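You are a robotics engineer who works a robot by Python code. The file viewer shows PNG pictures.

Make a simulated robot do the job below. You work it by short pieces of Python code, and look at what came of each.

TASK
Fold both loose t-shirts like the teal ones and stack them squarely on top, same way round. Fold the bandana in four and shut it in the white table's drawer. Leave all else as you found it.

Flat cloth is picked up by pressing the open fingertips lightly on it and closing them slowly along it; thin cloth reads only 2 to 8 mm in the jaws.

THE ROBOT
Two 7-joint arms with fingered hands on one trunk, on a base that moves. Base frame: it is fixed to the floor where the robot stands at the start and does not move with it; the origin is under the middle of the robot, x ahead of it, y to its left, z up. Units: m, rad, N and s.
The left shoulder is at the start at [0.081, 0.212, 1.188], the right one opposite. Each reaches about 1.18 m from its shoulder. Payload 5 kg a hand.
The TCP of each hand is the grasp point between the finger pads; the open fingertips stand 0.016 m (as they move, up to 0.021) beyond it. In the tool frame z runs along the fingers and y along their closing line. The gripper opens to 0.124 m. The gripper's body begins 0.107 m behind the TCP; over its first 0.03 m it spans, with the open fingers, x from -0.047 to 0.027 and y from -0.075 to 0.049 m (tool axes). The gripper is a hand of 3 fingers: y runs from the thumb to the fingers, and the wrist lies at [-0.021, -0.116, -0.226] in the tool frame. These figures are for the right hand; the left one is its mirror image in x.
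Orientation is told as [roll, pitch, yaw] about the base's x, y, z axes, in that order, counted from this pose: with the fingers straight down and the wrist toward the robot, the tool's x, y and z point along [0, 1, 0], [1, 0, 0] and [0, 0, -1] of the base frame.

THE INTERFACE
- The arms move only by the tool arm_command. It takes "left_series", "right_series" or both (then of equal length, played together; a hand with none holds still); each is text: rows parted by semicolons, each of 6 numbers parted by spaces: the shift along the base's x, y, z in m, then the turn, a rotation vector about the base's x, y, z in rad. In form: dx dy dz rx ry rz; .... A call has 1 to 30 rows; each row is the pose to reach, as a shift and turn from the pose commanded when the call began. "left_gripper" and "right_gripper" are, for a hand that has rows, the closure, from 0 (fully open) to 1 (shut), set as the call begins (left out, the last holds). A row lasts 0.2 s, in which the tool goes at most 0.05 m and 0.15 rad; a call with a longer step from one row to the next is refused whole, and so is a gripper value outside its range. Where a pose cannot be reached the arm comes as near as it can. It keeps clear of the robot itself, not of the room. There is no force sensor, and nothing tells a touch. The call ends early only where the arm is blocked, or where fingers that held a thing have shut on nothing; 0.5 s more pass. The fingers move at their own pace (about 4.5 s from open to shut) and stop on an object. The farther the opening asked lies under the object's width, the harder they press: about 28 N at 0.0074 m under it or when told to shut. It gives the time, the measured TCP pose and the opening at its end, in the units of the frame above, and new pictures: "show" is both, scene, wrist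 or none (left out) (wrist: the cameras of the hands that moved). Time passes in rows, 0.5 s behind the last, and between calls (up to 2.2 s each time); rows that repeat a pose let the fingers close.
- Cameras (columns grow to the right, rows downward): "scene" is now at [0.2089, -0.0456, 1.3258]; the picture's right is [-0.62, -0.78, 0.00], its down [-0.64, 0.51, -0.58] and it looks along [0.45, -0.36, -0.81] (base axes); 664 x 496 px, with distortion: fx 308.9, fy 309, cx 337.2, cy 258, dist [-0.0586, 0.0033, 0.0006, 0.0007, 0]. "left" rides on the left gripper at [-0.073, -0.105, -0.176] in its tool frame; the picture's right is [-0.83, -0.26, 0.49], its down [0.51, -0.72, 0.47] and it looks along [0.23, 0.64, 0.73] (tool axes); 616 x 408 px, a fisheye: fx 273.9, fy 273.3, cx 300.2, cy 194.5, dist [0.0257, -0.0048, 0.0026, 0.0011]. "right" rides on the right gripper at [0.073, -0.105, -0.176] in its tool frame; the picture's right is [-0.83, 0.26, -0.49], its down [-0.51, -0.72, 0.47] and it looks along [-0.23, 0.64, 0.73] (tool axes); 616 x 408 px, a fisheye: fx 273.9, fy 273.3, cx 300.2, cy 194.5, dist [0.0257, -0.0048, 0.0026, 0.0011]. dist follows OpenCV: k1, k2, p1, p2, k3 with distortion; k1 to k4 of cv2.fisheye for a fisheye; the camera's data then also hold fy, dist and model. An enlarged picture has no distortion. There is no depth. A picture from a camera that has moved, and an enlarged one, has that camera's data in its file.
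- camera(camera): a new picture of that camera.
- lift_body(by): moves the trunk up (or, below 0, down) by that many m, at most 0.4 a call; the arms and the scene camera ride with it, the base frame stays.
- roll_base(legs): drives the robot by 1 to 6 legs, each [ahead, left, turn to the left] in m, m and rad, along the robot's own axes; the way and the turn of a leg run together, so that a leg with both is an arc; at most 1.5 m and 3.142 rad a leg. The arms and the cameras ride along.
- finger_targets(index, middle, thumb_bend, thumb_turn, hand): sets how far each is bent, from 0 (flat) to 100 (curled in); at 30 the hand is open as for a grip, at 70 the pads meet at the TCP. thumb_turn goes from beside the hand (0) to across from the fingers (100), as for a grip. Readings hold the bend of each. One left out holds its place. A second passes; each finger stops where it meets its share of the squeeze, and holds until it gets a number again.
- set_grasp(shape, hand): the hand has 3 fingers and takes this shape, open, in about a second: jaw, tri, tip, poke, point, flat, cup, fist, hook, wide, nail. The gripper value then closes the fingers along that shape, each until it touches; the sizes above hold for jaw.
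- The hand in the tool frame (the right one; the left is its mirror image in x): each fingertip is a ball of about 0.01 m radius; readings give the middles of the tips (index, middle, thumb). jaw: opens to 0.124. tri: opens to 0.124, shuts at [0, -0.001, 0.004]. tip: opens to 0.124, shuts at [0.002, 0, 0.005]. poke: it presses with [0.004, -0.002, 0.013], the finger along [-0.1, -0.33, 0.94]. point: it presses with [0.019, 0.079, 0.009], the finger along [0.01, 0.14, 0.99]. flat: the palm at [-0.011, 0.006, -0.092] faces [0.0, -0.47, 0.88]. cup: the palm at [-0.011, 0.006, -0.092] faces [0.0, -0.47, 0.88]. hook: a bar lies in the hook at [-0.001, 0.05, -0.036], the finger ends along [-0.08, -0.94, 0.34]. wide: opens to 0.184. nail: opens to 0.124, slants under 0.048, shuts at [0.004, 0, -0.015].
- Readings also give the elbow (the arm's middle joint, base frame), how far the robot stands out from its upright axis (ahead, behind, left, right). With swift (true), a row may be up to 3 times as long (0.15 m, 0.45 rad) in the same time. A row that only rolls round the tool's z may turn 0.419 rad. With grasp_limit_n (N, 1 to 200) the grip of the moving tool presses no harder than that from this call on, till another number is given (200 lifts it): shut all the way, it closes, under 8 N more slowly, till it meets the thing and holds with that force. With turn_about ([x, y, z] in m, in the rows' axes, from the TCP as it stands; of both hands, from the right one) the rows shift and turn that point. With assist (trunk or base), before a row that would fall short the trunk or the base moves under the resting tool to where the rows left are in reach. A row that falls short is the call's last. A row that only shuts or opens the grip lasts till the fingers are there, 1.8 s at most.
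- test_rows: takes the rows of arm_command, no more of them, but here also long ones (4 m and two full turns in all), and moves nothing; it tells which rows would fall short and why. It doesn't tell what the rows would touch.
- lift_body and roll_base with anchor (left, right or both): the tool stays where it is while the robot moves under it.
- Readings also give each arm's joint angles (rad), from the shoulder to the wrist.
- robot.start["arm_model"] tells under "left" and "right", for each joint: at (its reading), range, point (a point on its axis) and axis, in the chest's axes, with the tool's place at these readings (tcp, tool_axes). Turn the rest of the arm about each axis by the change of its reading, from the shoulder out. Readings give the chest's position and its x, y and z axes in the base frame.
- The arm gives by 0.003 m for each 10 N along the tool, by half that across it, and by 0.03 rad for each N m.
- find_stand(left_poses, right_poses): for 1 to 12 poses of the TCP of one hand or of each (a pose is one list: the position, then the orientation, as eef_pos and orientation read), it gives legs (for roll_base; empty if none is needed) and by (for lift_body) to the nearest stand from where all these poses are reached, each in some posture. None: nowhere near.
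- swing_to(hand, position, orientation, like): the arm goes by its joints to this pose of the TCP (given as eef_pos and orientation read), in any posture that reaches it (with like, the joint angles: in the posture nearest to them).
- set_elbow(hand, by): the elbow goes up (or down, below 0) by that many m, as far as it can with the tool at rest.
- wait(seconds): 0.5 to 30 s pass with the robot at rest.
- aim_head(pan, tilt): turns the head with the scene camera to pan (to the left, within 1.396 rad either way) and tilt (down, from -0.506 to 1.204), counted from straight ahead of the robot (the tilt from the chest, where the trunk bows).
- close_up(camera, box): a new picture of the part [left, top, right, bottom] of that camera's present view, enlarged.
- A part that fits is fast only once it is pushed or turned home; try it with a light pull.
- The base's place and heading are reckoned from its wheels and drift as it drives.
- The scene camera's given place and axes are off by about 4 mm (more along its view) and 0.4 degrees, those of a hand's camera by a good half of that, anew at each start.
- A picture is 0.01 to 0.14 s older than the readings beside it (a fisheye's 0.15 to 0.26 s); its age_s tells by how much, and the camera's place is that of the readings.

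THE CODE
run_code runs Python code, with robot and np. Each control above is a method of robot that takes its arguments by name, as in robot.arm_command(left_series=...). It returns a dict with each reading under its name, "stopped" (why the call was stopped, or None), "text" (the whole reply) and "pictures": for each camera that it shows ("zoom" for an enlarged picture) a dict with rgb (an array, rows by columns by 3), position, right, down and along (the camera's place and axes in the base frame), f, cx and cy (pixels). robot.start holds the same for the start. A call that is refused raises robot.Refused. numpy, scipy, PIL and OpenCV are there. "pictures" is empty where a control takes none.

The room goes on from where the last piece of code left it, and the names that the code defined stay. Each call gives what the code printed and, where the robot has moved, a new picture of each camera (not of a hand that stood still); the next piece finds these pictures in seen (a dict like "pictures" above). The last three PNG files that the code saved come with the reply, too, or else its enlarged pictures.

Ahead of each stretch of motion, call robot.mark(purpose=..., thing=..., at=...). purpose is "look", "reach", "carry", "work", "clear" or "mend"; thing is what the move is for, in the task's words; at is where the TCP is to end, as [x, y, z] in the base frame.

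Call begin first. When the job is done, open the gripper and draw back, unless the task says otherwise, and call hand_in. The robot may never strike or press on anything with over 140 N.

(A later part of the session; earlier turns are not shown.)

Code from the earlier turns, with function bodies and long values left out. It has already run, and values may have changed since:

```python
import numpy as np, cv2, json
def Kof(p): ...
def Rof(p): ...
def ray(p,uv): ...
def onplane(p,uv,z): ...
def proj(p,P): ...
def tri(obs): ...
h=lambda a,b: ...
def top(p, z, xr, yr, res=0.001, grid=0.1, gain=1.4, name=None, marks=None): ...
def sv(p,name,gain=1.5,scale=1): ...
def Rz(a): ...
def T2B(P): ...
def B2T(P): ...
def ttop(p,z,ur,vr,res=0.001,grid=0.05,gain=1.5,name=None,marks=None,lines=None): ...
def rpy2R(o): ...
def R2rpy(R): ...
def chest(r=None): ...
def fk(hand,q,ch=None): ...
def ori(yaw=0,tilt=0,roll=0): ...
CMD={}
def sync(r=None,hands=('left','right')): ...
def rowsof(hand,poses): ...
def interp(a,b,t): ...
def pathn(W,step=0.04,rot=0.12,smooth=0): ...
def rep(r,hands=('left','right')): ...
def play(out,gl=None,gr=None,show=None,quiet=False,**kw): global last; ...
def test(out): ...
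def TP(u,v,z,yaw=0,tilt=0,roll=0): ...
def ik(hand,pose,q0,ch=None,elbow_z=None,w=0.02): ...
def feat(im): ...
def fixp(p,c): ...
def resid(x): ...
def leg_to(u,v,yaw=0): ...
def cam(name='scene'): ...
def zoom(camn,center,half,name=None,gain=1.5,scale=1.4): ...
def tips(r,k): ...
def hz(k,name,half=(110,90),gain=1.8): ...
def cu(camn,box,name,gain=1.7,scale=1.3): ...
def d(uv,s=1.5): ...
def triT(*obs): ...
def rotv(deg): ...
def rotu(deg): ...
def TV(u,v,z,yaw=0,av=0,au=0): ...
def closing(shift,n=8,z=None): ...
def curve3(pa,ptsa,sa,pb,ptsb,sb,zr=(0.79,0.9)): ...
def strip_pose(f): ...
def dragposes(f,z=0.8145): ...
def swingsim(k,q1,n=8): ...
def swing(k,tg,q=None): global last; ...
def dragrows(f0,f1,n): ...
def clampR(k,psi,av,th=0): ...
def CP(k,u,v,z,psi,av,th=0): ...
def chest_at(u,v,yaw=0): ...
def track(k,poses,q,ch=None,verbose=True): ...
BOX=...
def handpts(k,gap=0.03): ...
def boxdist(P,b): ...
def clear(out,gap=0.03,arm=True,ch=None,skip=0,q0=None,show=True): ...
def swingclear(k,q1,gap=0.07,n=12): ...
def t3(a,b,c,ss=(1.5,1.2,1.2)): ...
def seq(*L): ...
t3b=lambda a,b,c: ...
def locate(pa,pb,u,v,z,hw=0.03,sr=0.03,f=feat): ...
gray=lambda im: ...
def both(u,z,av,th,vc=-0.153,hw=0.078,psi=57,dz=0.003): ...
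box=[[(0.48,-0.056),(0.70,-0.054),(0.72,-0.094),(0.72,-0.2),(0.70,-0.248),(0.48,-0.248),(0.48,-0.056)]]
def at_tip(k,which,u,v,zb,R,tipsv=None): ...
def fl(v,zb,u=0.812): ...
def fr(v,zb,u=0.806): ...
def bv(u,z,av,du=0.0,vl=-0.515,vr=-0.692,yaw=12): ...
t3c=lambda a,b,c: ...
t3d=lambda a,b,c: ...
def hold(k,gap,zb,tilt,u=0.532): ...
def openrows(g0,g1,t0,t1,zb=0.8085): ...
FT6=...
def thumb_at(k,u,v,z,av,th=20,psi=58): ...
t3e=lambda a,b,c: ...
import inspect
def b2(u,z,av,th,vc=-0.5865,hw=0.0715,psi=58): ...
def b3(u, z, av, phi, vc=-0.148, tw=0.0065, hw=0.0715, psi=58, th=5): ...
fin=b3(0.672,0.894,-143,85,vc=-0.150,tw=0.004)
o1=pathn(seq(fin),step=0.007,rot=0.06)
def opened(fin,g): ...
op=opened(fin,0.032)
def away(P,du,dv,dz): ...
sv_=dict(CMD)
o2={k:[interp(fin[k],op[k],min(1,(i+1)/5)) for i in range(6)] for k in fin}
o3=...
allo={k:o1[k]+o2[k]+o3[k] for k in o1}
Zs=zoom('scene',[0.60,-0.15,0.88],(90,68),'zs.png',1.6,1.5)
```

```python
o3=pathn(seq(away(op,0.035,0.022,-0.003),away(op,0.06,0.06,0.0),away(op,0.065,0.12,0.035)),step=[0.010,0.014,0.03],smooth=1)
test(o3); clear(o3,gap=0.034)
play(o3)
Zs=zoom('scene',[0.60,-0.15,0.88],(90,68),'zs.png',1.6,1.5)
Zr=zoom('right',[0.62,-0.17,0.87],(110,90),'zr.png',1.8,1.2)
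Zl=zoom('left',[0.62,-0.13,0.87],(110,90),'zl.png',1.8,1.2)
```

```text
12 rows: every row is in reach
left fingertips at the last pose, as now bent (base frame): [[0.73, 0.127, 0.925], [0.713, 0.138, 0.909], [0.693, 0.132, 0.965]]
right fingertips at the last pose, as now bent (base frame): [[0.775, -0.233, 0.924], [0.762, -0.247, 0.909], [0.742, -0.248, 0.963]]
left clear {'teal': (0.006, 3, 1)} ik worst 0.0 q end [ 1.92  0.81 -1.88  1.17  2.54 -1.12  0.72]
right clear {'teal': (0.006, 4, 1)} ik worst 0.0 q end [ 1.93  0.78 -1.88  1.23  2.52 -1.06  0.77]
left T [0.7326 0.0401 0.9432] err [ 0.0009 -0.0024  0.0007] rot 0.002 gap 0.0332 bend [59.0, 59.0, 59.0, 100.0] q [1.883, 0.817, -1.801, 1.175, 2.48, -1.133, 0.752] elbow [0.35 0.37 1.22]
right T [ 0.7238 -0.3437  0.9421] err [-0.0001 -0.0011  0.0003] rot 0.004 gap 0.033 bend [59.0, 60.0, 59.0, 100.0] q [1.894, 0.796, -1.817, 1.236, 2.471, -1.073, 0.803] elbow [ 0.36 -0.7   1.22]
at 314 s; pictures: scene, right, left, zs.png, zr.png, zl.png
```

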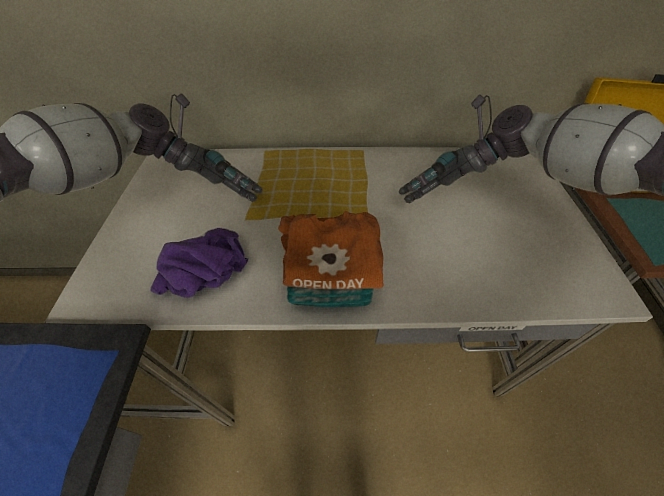

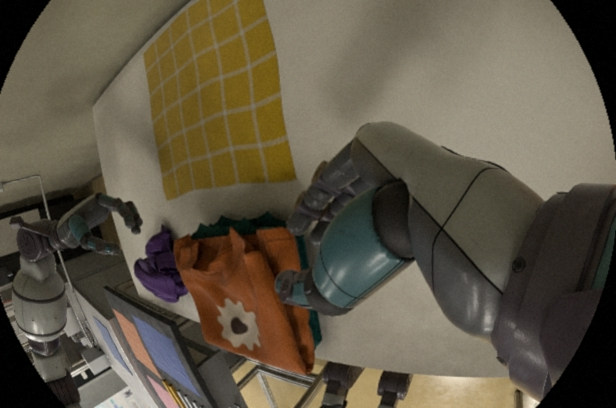

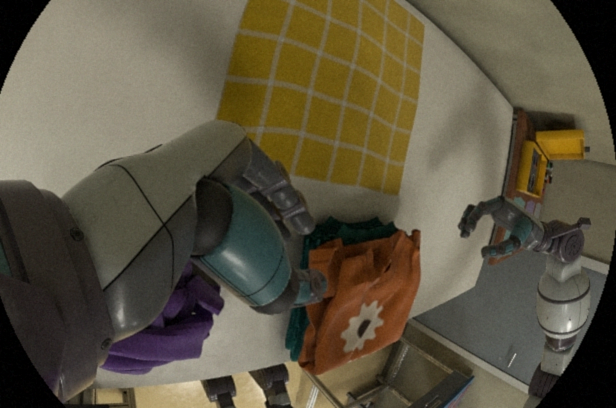

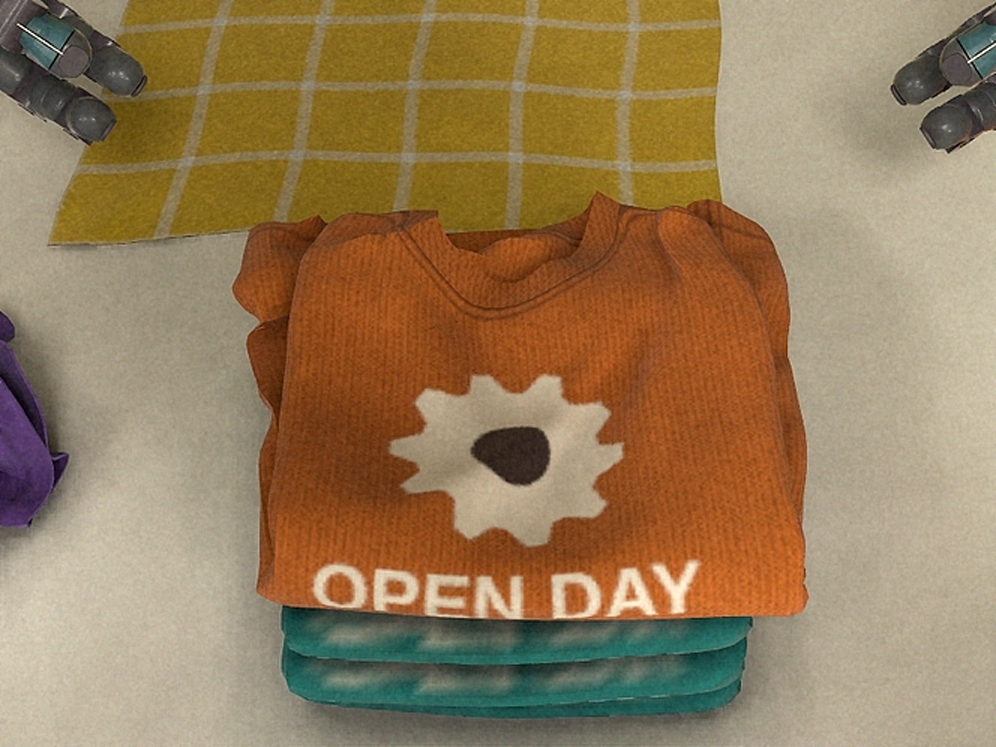

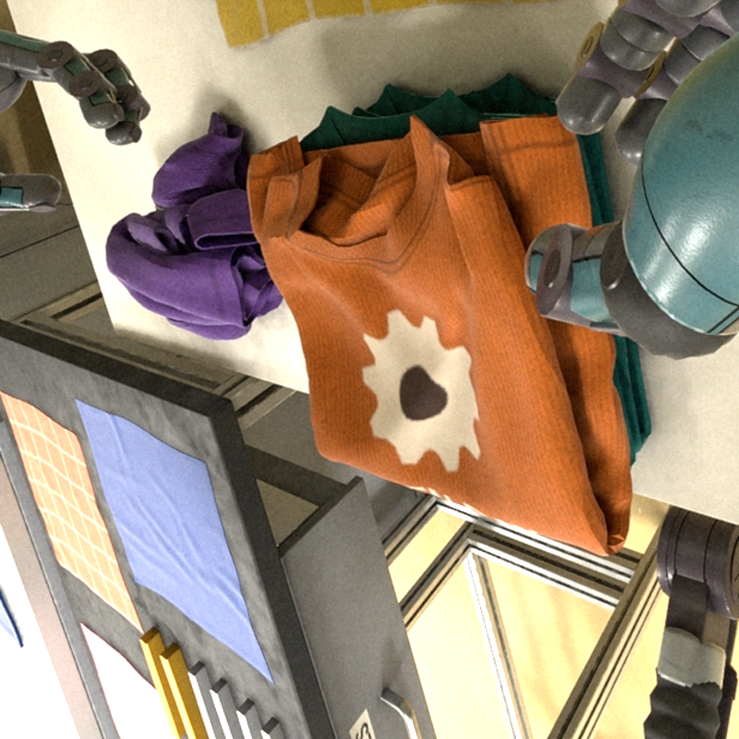

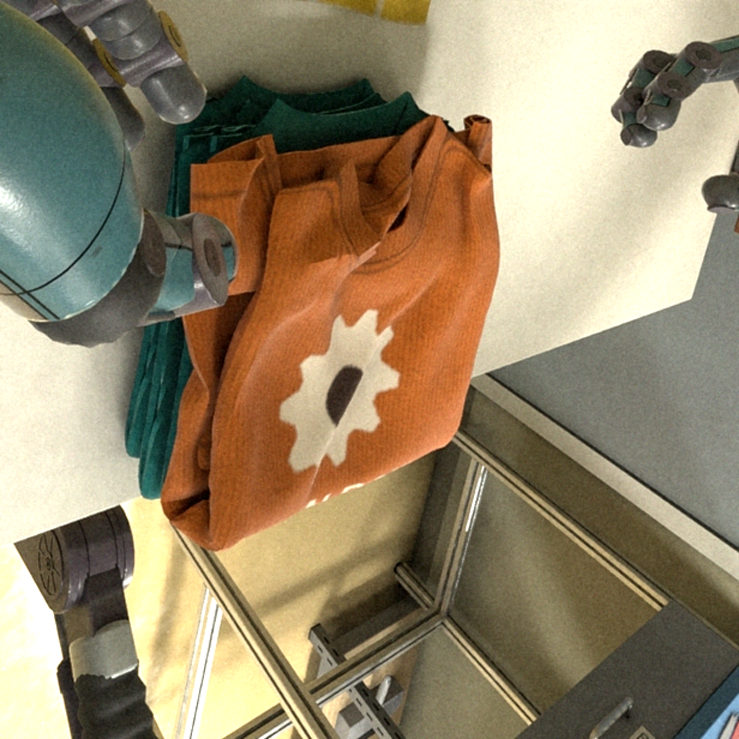

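```python
print('near R',t3((803,612),(612,552),None)); print('near L',t3((262,595),None,(212,548)))
print('gear',t3((513,455),(423,392),(343,395)))
print('neck R',t3((599,191),(413,116),(432,116)),'neck L',t3((437,211),(316,160),(355,163)))
print('hem R',t3((770,232),(572,118),(490,122)),'hem L',t3((250,228),(250,155),(191,165)))
print('teal neck L',t3(None,(330,106),(280,98)),'teal neck R',t3(None,(450,91),(407,93)))
ttop(Zs,0.875,(0.44,0.78),(-0.32,0.02),res=0.0005,name='top.png',lines=[[(a,b-0.003) for a,b in box[0]]])
```

```text
near R (array([ 0.4891, -0.2635,  0.8732]), array([0.003, 0.003]))
near L (array([ 0.4918, -0.0685,  0.8864]), array([0.0084, 0.0084]))
gear (array([ 0.5604, -0.1554,  0.881 ]), array([0.0025, 0.002 , 0.0027]))
neck R (array([ 0.7231, -0.1918,  0.8719]), array([0.0014, 0.0011, 0.0007])) neck L (array([ 0.7014, -0.1186,  0.8831]), array([0.0036, 0.0018, 0.0026]))
hem R (array([ 0.7141, -0.2757,  0.8548]), array([0.0029, 0.0012, 0.0027])) hem L (array([ 0.6989, -0.0296,  0.87  ]), array([0.0015, 0.001 , 0.0012]))
teal neck L (array([ 0.7247, -0.0936,  0.8496]), array([0.0009, 0.0009])) teal neck R (array([ 0.7298, -0.1967,  0.8487]), array([0.0006, 0.0006]))
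at 314 s; pictures: top.png
```

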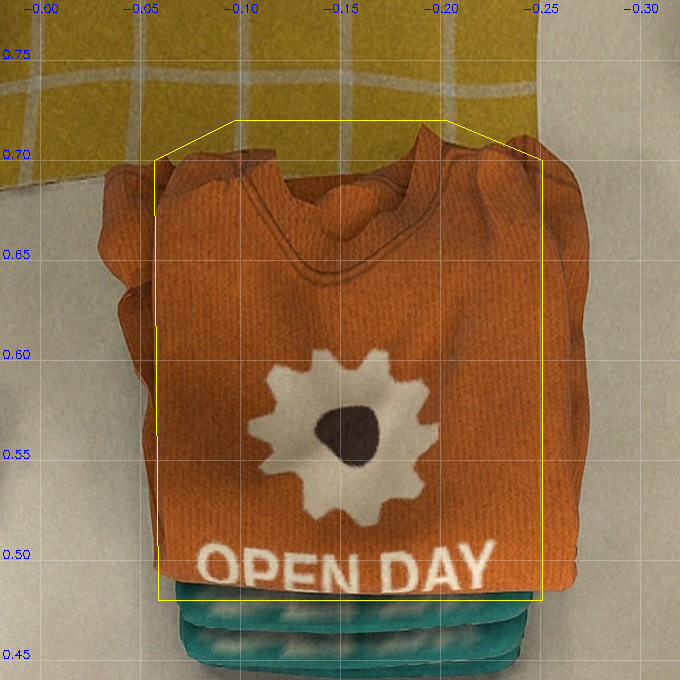

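```python
Zs=zoom('scene',[0.61,0.17,0.84],(58,44),'zs.png',2.3,1.5)
Zr=zoom('right',[0.61,0.17,0.84],(50,45),'zr.png',2.3,1.2)
Zl=zoom('left',[0.61,0.17,0.84],(90,75),'zl.png',2.3,1.2)
```

```text
at 314 s; pictures: zs.png, zr.png, zl.png
```

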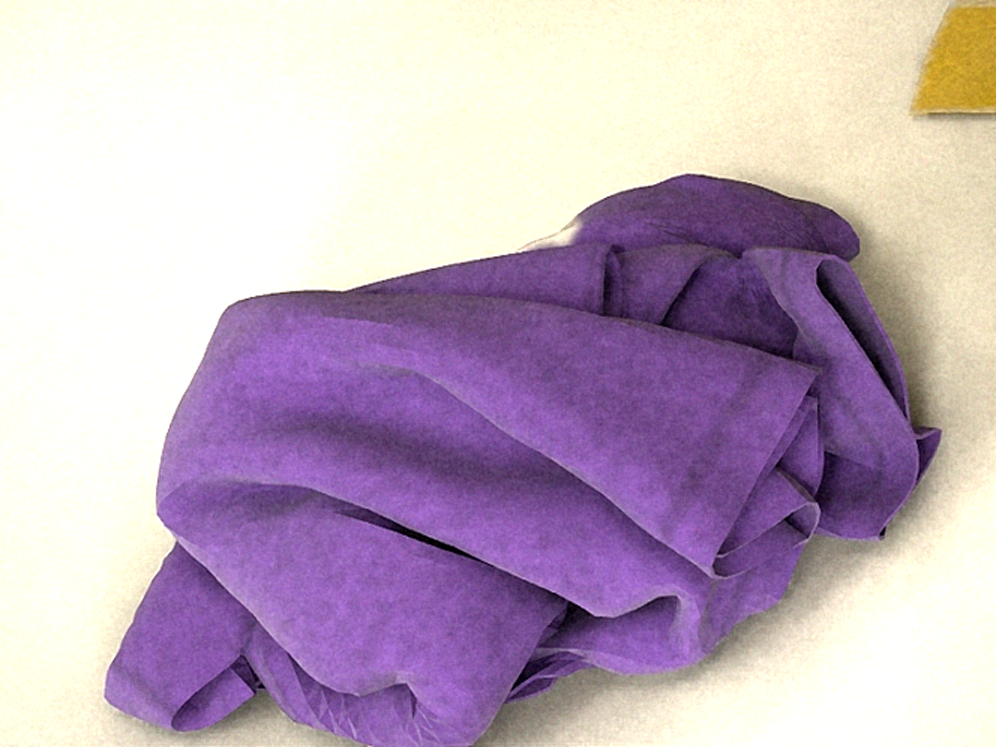

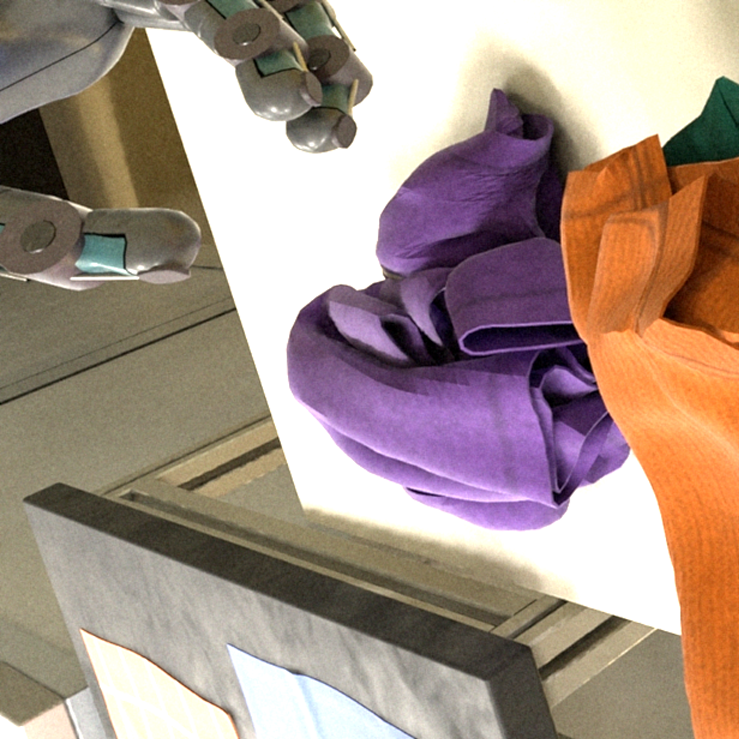

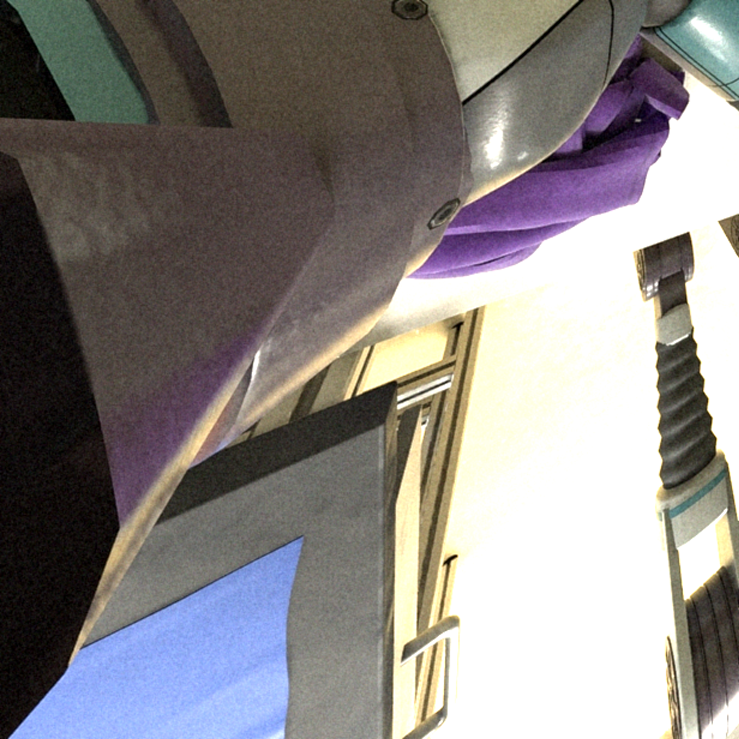

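```python
def pat(dl,dr,z,u=0.660,yaw=8,roll=0): return {'left':TV(u,-0.153+dl,z,-yaw,0,roll),'right':TV(u,-0.153-dr,z,yaw,0,-roll)}
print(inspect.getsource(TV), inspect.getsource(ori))
for rl in (-20,20):
    P=pat(0.15,0.15,0.86,roll=rl); print(rl,B2T(P['left'][0]+P['left'][1]@np.array([0,0,-0.1])))
P=pat(0.115,0.115,0.856); print(B2T(P['left'][0]+FT6['left']@P['left'][1].T),B2T(P['right'][0]+FT6['right']@P['right'][1].T))
```

```text
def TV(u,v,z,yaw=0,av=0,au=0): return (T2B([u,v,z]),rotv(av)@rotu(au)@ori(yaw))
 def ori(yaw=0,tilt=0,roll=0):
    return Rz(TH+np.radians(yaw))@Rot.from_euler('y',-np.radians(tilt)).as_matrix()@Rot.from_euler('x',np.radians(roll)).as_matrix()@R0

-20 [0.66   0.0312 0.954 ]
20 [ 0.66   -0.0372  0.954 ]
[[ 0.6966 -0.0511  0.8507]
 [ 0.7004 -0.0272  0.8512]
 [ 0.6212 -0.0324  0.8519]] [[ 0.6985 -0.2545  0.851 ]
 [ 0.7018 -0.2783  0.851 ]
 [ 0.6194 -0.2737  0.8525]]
at 314 s; pictures: none, as the robot has not moved
```

```python
def pat(vl,vr,zl,zr,ul=0.648,ur=0.645,yaw=5,roll=12):
    Rl=rotu(-roll)@ori(yaw); Rr=rotu(roll)@ori(-yaw)
    cl=FT6['left'][[0,2]].mean(0); cr=FT6['right'][[0,2]].mean(0)
    return {'left':(T2B([ul,vl,zl])-Rl@cl,Rl),'right':(T2B([ur,vr,zr])-Rr@cr,Rr)}
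P=pat(-0.043,-0.263,0.858,0.851); print(B2T(P['left'][0]+FT6['left']@P['left'][1].T).round(3),B2T(P['right'][0]+FT6['right']@P['right'][1].T).round(3))
Wp=seq(pat(0.012,-0.325,0.925,0.92,0.665,0.66,roll=25),pat(-0.006,-0.303,0.860,0.852))
oa=pathn(Wp,step=[0.03,0.018],rot=0.14,smooth=1); test(oa); clear(oa,gap=0.056)
BOX['purple']=((0.51,0.72),(0.055,0.29),(0.8,0.87)); clear(oa,gap=0.056)
```

```text
[[ 0.687 -0.044  0.858]
 [ 0.685 -0.02   0.853]
 [ 0.609 -0.042  0.858]] [[ 0.686 -0.262  0.85 ]
 [ 0.684 -0.286  0.845]
 [ 0.604 -0.264  0.852]]
13 rows: every row is in reach
left fingertips at the last pose, as now bent (base frame): [[0.661, 0.076, 0.86], [0.655, 0.1, 0.855], [0.607, 0.072, 0.862]]
right fingertips at the last pose, as now bent (base frame): [[0.701, -0.212, 0.852], [0.702, -0.236, 0.847], [0.649, -0.225, 0.853]]
left clear {'teal': (0.032, 12, 0), 'table': (0.045, 12, 1)} ik worst 0.0 q end [ 2.    0.93 -2.01  2.    0.7  -0.87  1.64]
right clear {'table': (0.036, 12, 1), 'teal': (0.041, 12, 0)} ik worst 0.0 q end [ 2.01  0.85 -2.03  1.99  0.67 -0.89  1.71]
left clear {'purple': (0.021, 12, 4), 'teal': (0.032, 12, 0), 'table': (0.045, 12, 1)} ik worst 0.0 q end [ 2.    0.93 -2.01  2.    0.7  -0.87  1.64]
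right clear {'table': (0.036, 12, 1), 'teal': (0.041, 12, 0)} ik worst 0.0 q end [ 2.01  0.85 -2.03  1.99  0.67 -0.89  1.71]
at 314 s; pictures: scene
```

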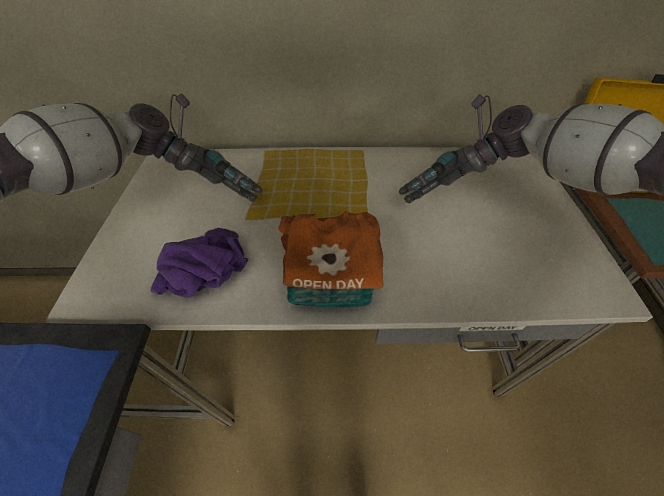

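```python
print([j['range'] for j in robot.start['arm_model']['left']['joints']] if 'joints' in robot.start['arm_model']['left'] else robot.start['arm_model']['left'].keys())
robot.mark(purpose='work',thing='orange t-shirt, square its sides on the stack',at=[float(x) for x in P['left'][0]])
Wp=seq(pat(0.012,-0.325,0.925,0.92,0.665,0.66,roll=25),pat(-0.006,-0.303,0.858,0.850),pat(-0.044,-0.262,0.860,0.853))
oa=pathn(Wp,step=[0.03,0.018,0.007],rot=0.14,smooth=1)
play(oa,gl=0.55,gr=0.55)
Zs=zoom('scene',[0.60,-0.15,0.88],(90,68),'zs.png',1.6,1.5)
Zr=zoom('right',[0.64,-0.17,0.87],(130,110),'zr.png',1.8,1.2)
Zl=zoom('left',[0.64,-0.13,0.87],(130,110),'zl.png',1.8,1.2)
```

```text
dict_keys(['at', 'range', 'point', 'axis', 'slides', 'tcp', 'tool_axes'])
left T [ 0.6492 -0.038   0.8643] err [0.0008 0.0013 0.0005] rot 0.016 gap 0.054 bend [52.0, 52.0, 55.0, 100.0] q [2.047, 0.838, -2.058, 1.995, 0.689, -0.908, 1.745] elbow [0.35 0.38 1.27]
right T [ 0.6458 -0.2724  0.8558] err [ 0.0015 -0.0054 -0.0005] rot 0.015 gap 0.054 bend [52.0, 52.0, 55.0, 100.0] q [2.054, 0.763, -2.089, 1.986, 0.66, -0.916, 1.824] elbow [ 0.37 -0.69  1.27]
at 318 s; pictures: scene, right, left, zs.png, zr.png, zl.png
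```

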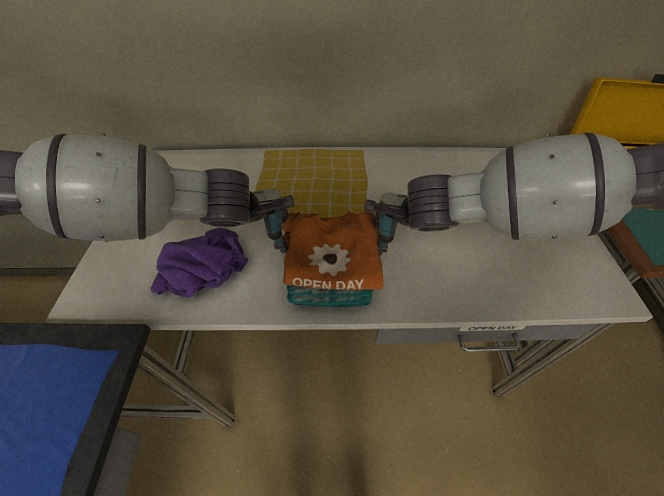

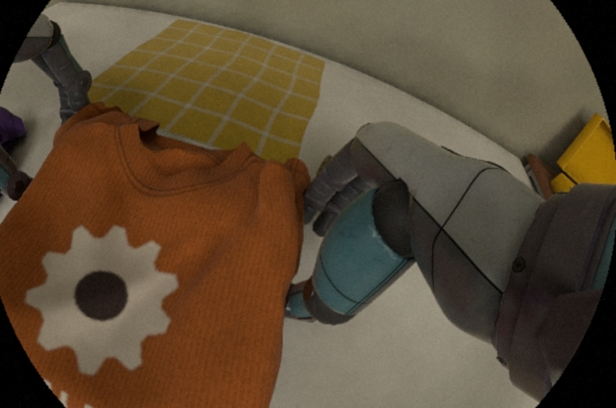

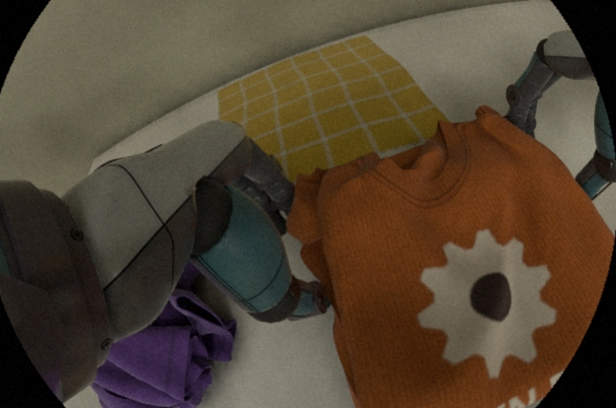

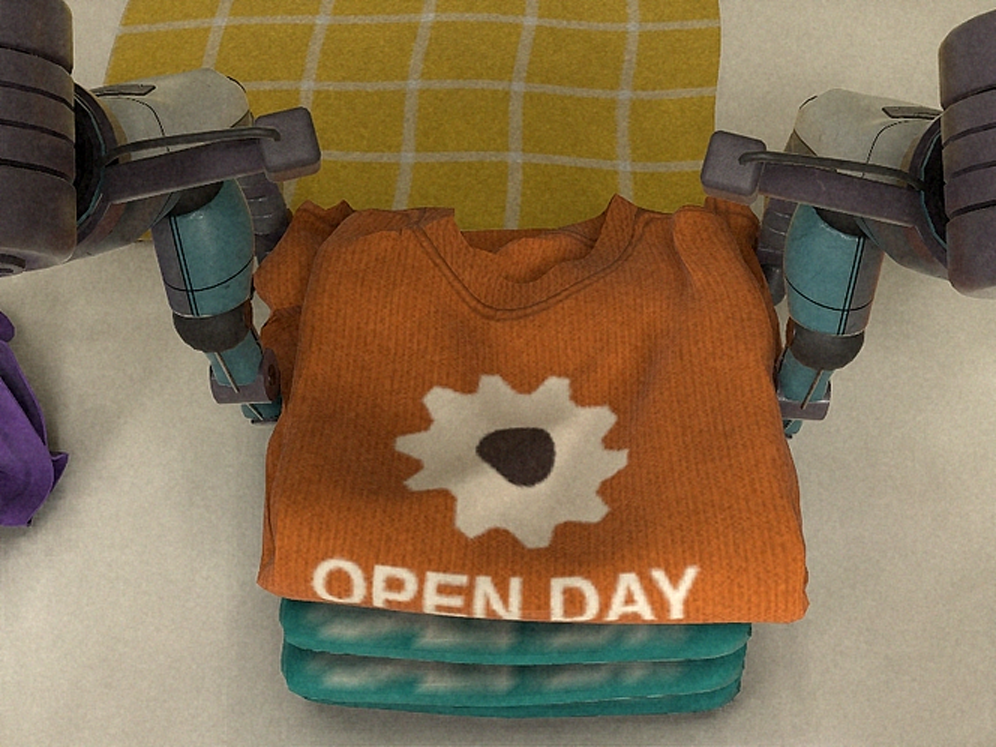

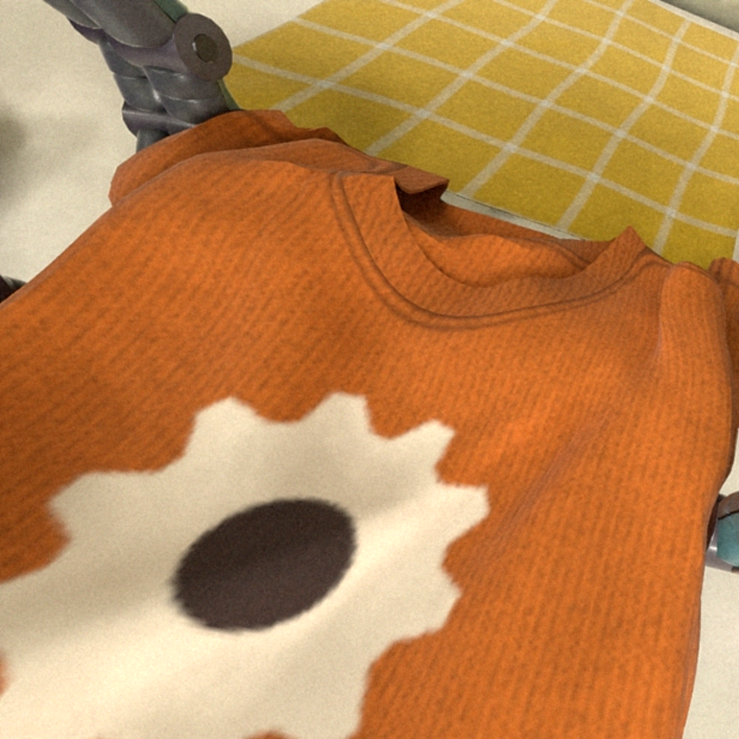

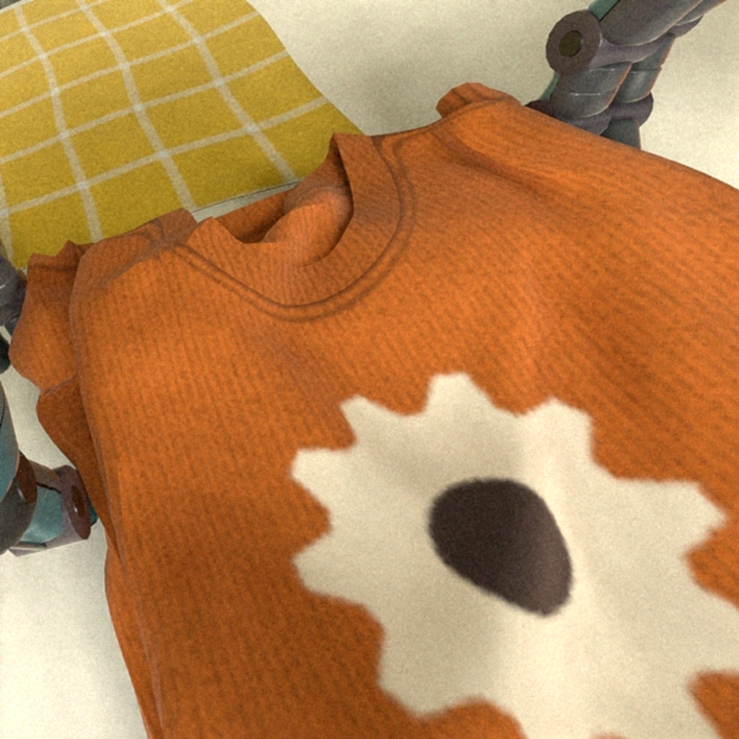

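```python
print(robot.start['arm_model']['left']['range'])
ttop(Zs,0.875,(0.44,0.78),(-0.32,0.02),res=0.0005,name='top.png',lines=[[(a,b-0.003) for a,b in box[0]]])
Zl=zoom('left',[0.61,0.15,0.84],(90,75),'zl.png',2.6,1.2)
```

```text
[[-1.15192, 2.96706], [-0.40143, 2.56563], [-2.56563, 2.56563], [0.03491, 2.51327], [-2.86234, 2.86234], [-2.00713, 2.00713], [-3.00197, 3.00197]]
at 318 s; pictures: top.png, zl.png
```

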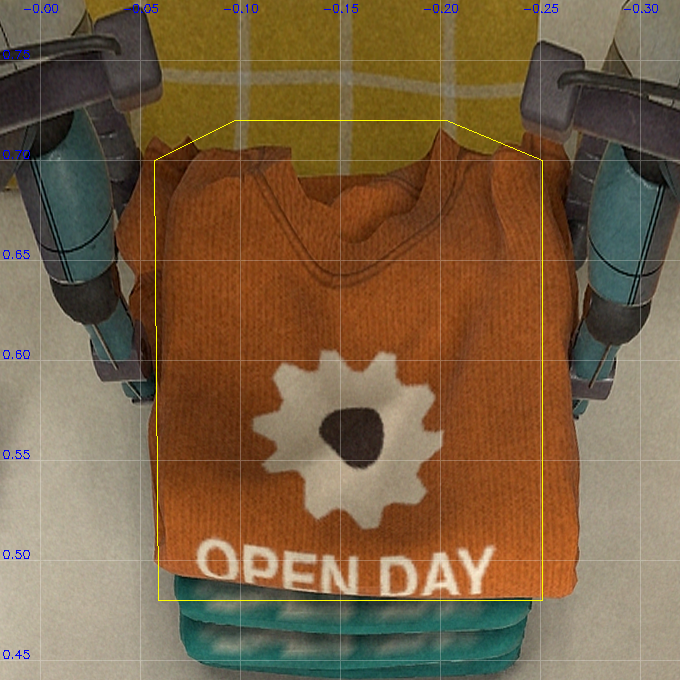

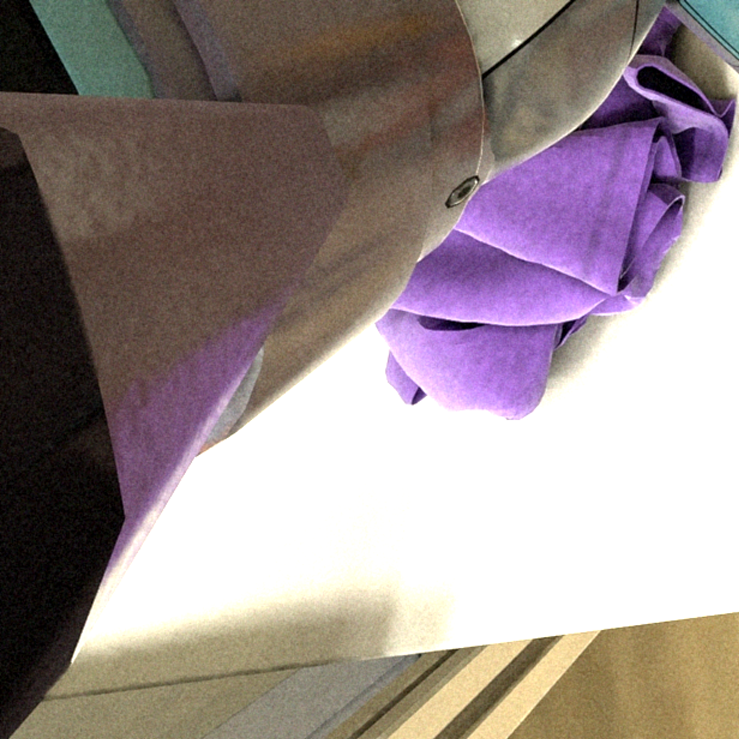

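```python
BOX['teal']=((0.478,0.725),(-0.272,-0.04),(0.8,0.89))
P1=pat(-0.015,-0.292,0.868,0.862); P2=pat(0.02,-0.32,0.935,0.93)
Wp={'left':[P1['left'],P2['left'],TP(0.615,0.125,0.935,-15,10)],'right':[P1['right'],P2['right'],TP(0.62,-0.33,0.99,40,25)]}
o=pathn(Wp,step=[0.015,0.03,0.035],rot=0.14,smooth=1); test(o); clear(o,gap=0.056)
robot.mark(purpose='reach',thing='purple t-shirt, its hem',at=[float(x) for x in Wp['left'][-1][0]])
play(o)
Zs=zoom('scene',[0.60,-0.15,0.88],(90,68),'zs.png',1.6,1.5)
Zl=zoom('left',[0.61,0.11,0.84],(110,90),'zl.png',2.6,1.6)
Zr=zoom('right',[0.61,0.14,0.84],(55,45),'zr.png',2.6,1.6)
```

```text
13 rows: every row is in reach
left fingertips at the last pose, as now bent (base frame): [[0.62, 0.189, 0.937], [0.621, 0.211, 0.937], [0.544, 0.203, 0.926]]
right fingertips at the last pose, as now bent (base frame): [[0.673, -0.217, 1.002], [0.689, -0.233, 1.001], [0.633, -0.275, 0.971]]
left clear {'table': (0.048, 0, 1), 'teal': (-0.006, 0, 0), 'purple': (0.029, 3, 1)} ik worst 0.0 q end [ 2.26  1.24 -2.19  2.13  0.65 -0.66  1.14]
right clear {'table': (0.04, 0, 1), 'teal': (-0.012, 0, 0)} ik worst 0.0 q end [ 2.25  1.13 -2.17  2.15  0.37 -0.3   1.22]
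left T [0.6149 0.1226 0.9365] err [ 0.0003 -0.0024  0.0015] rot 0.003 gap 0.0554 bend [52.0, 52.0, 51.0, 100.0] q [2.224, 1.246, -2.143, 2.14, 0.66, -0.677, 1.122] elbow [0.19 0.49 1.29]
right T [ 0.6186 -0.3315  0.99  ] err [-0.0011 -0.0017  0.    ] rot 0.001 gap 0.0558 bend [52.0, 52.0, 52.0, 100.0] q [2.244, 1.136, -2.157, 2.15, 0.38, -0.304, 1.199] elbow [ 0.23 -0.8   1.3 ]
at 322 s; pictures: scene, right, left, zs.png, zl.png, zr.png
```

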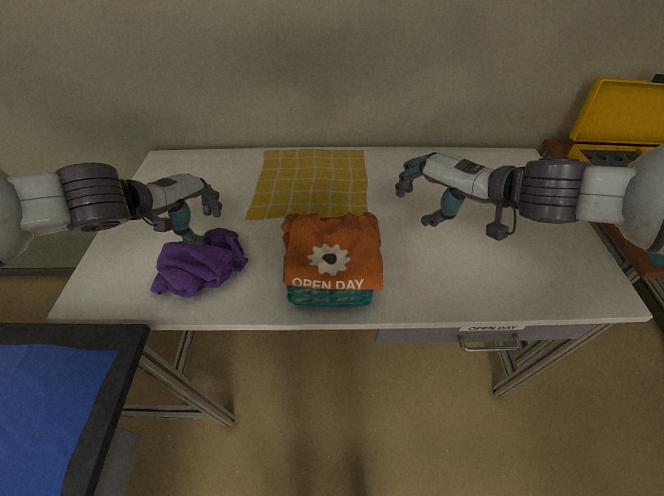

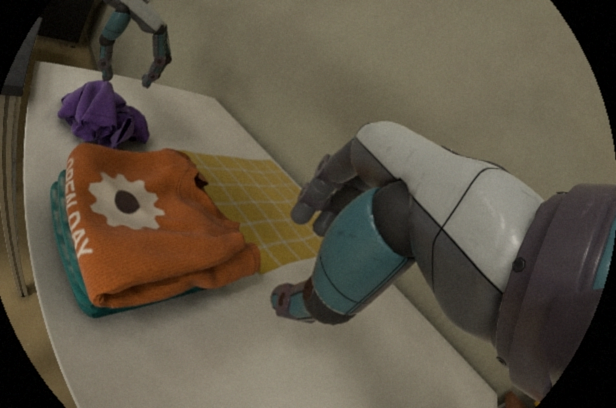

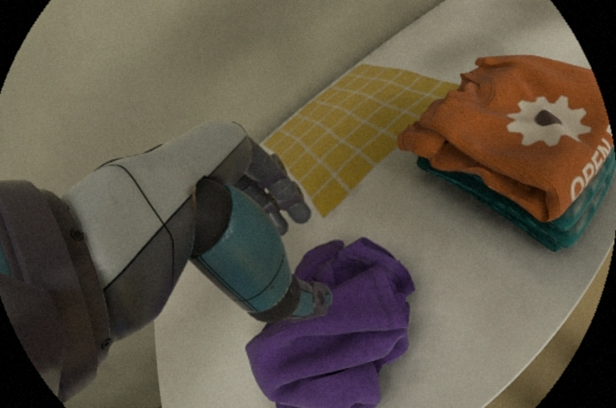

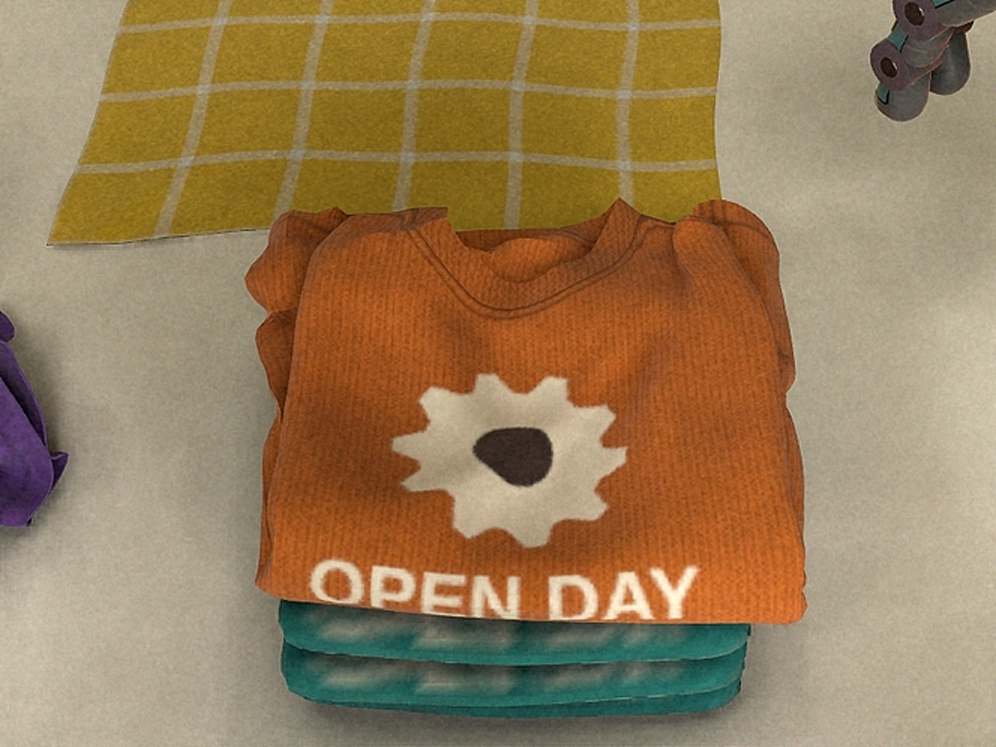

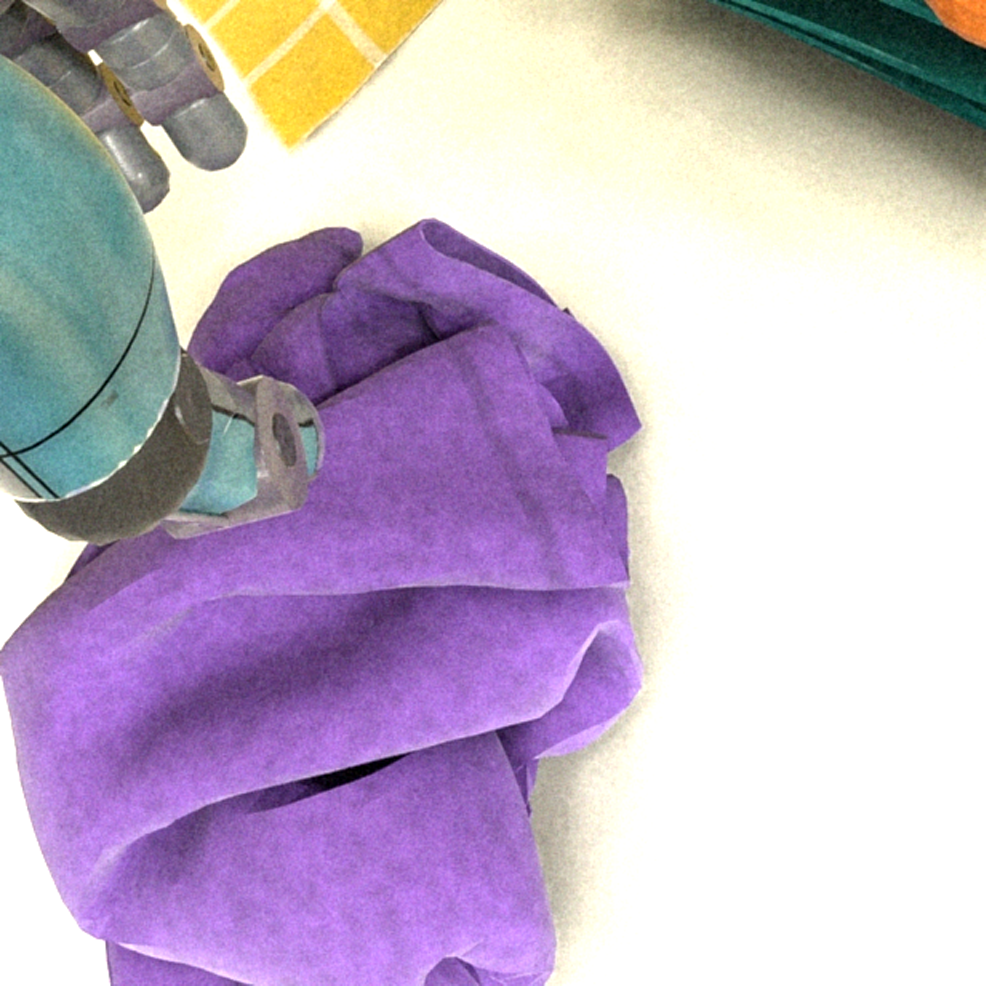

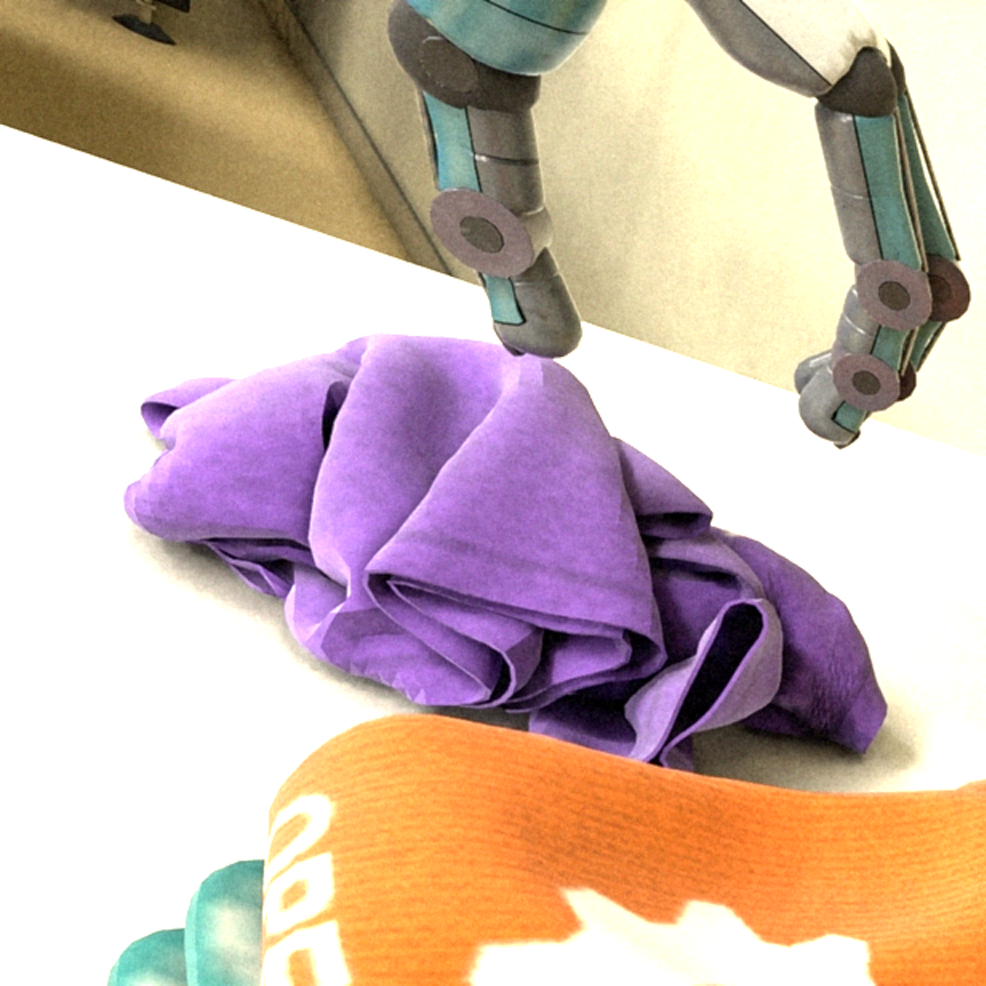

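```python
Zr=zoom('right',[0.60,0.10,0.835],(26,22),'zr.png',3.0,1.6)
Zs=zoom('scene',[0.60,0.10,0.835],(30,24),'zs.png',2.8,1.5)
Zl=zoom('left',[0.60,0.10,0.835],(55,50),'zl.png',3.0,1.6)
```

```text
at 322 s; pictures: zr.png, zs.png, zl.png
```

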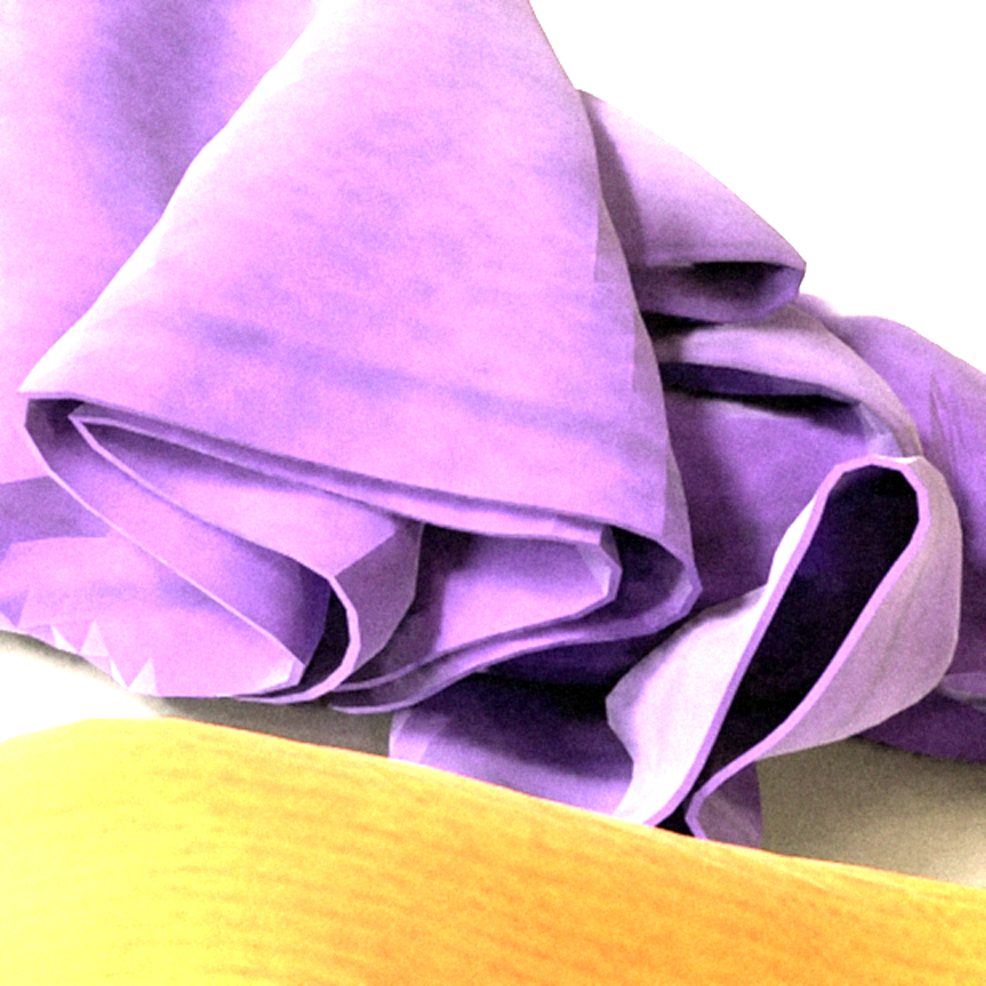

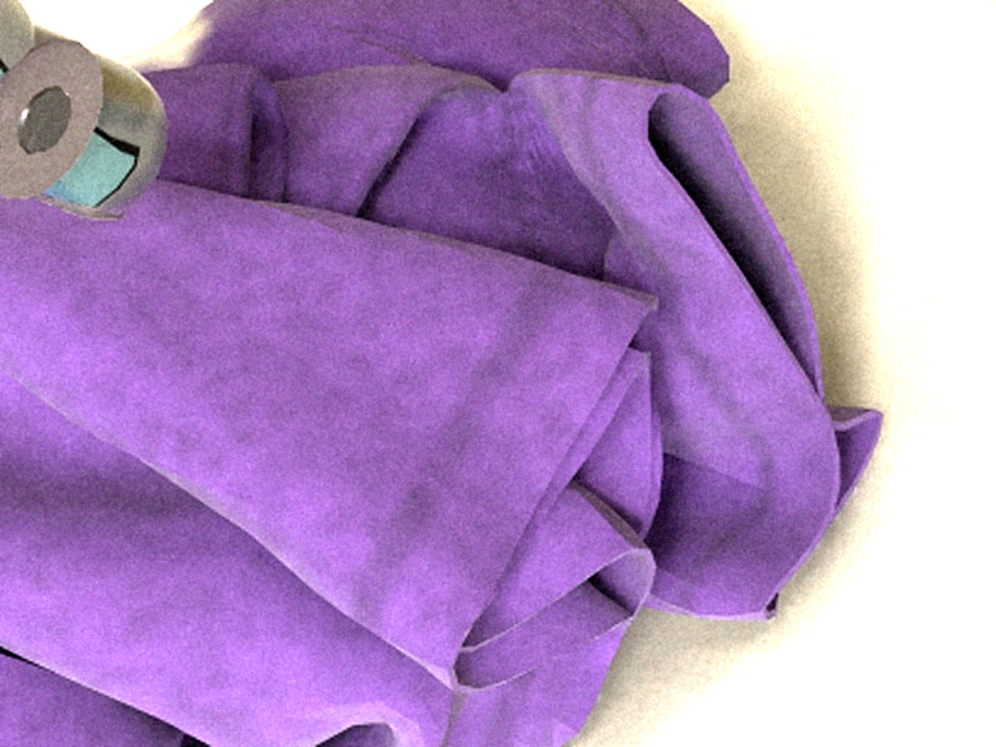

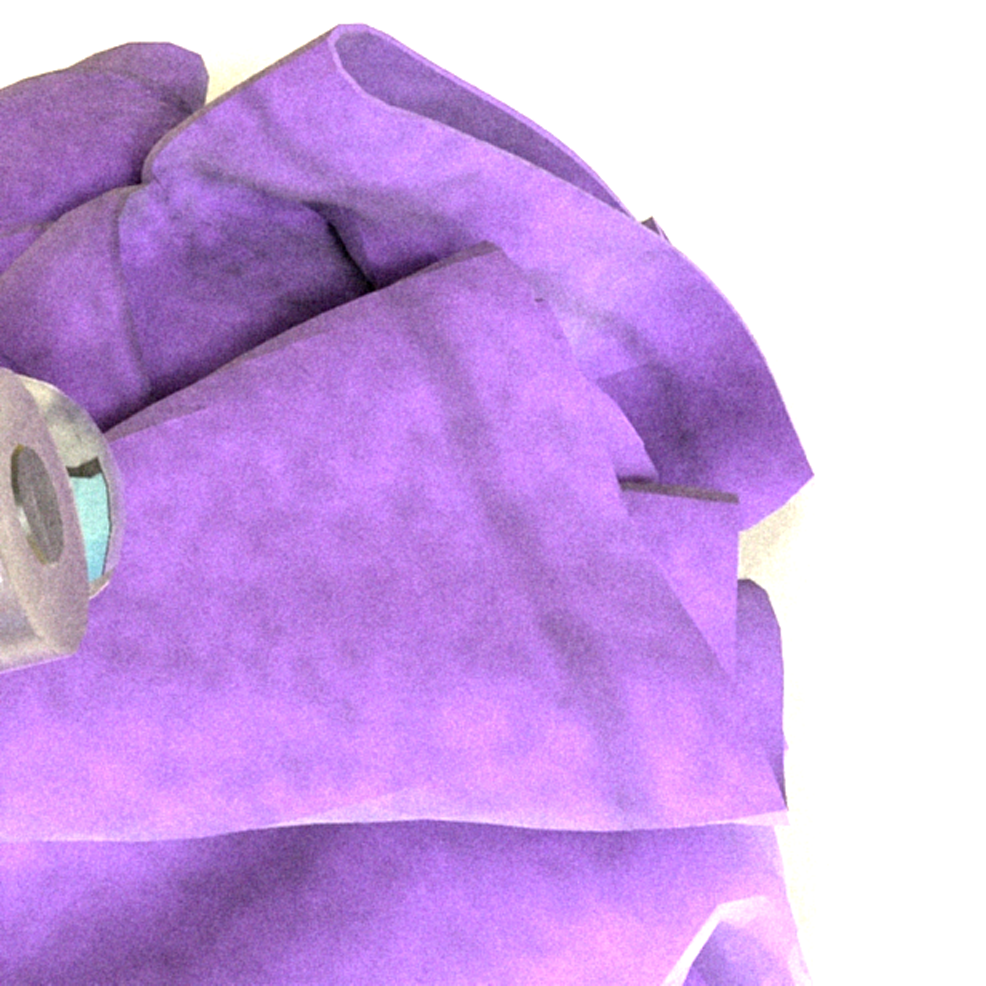

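```python
Zs=zoom('scene',[0.535,0.245,0.82],(30,24),'zs.png',2.8,1.5)
Zr=zoom('right',[0.535,0.24,0.82],(26,22),'zr.png',2.6,1.4)
Zl=zoom('left',[0.56,0.22,0.83],(70,55),'zl.png',2.8,1.4)
```

```text
at 322 s; pictures: zs.png, zr.png, zl.png
```

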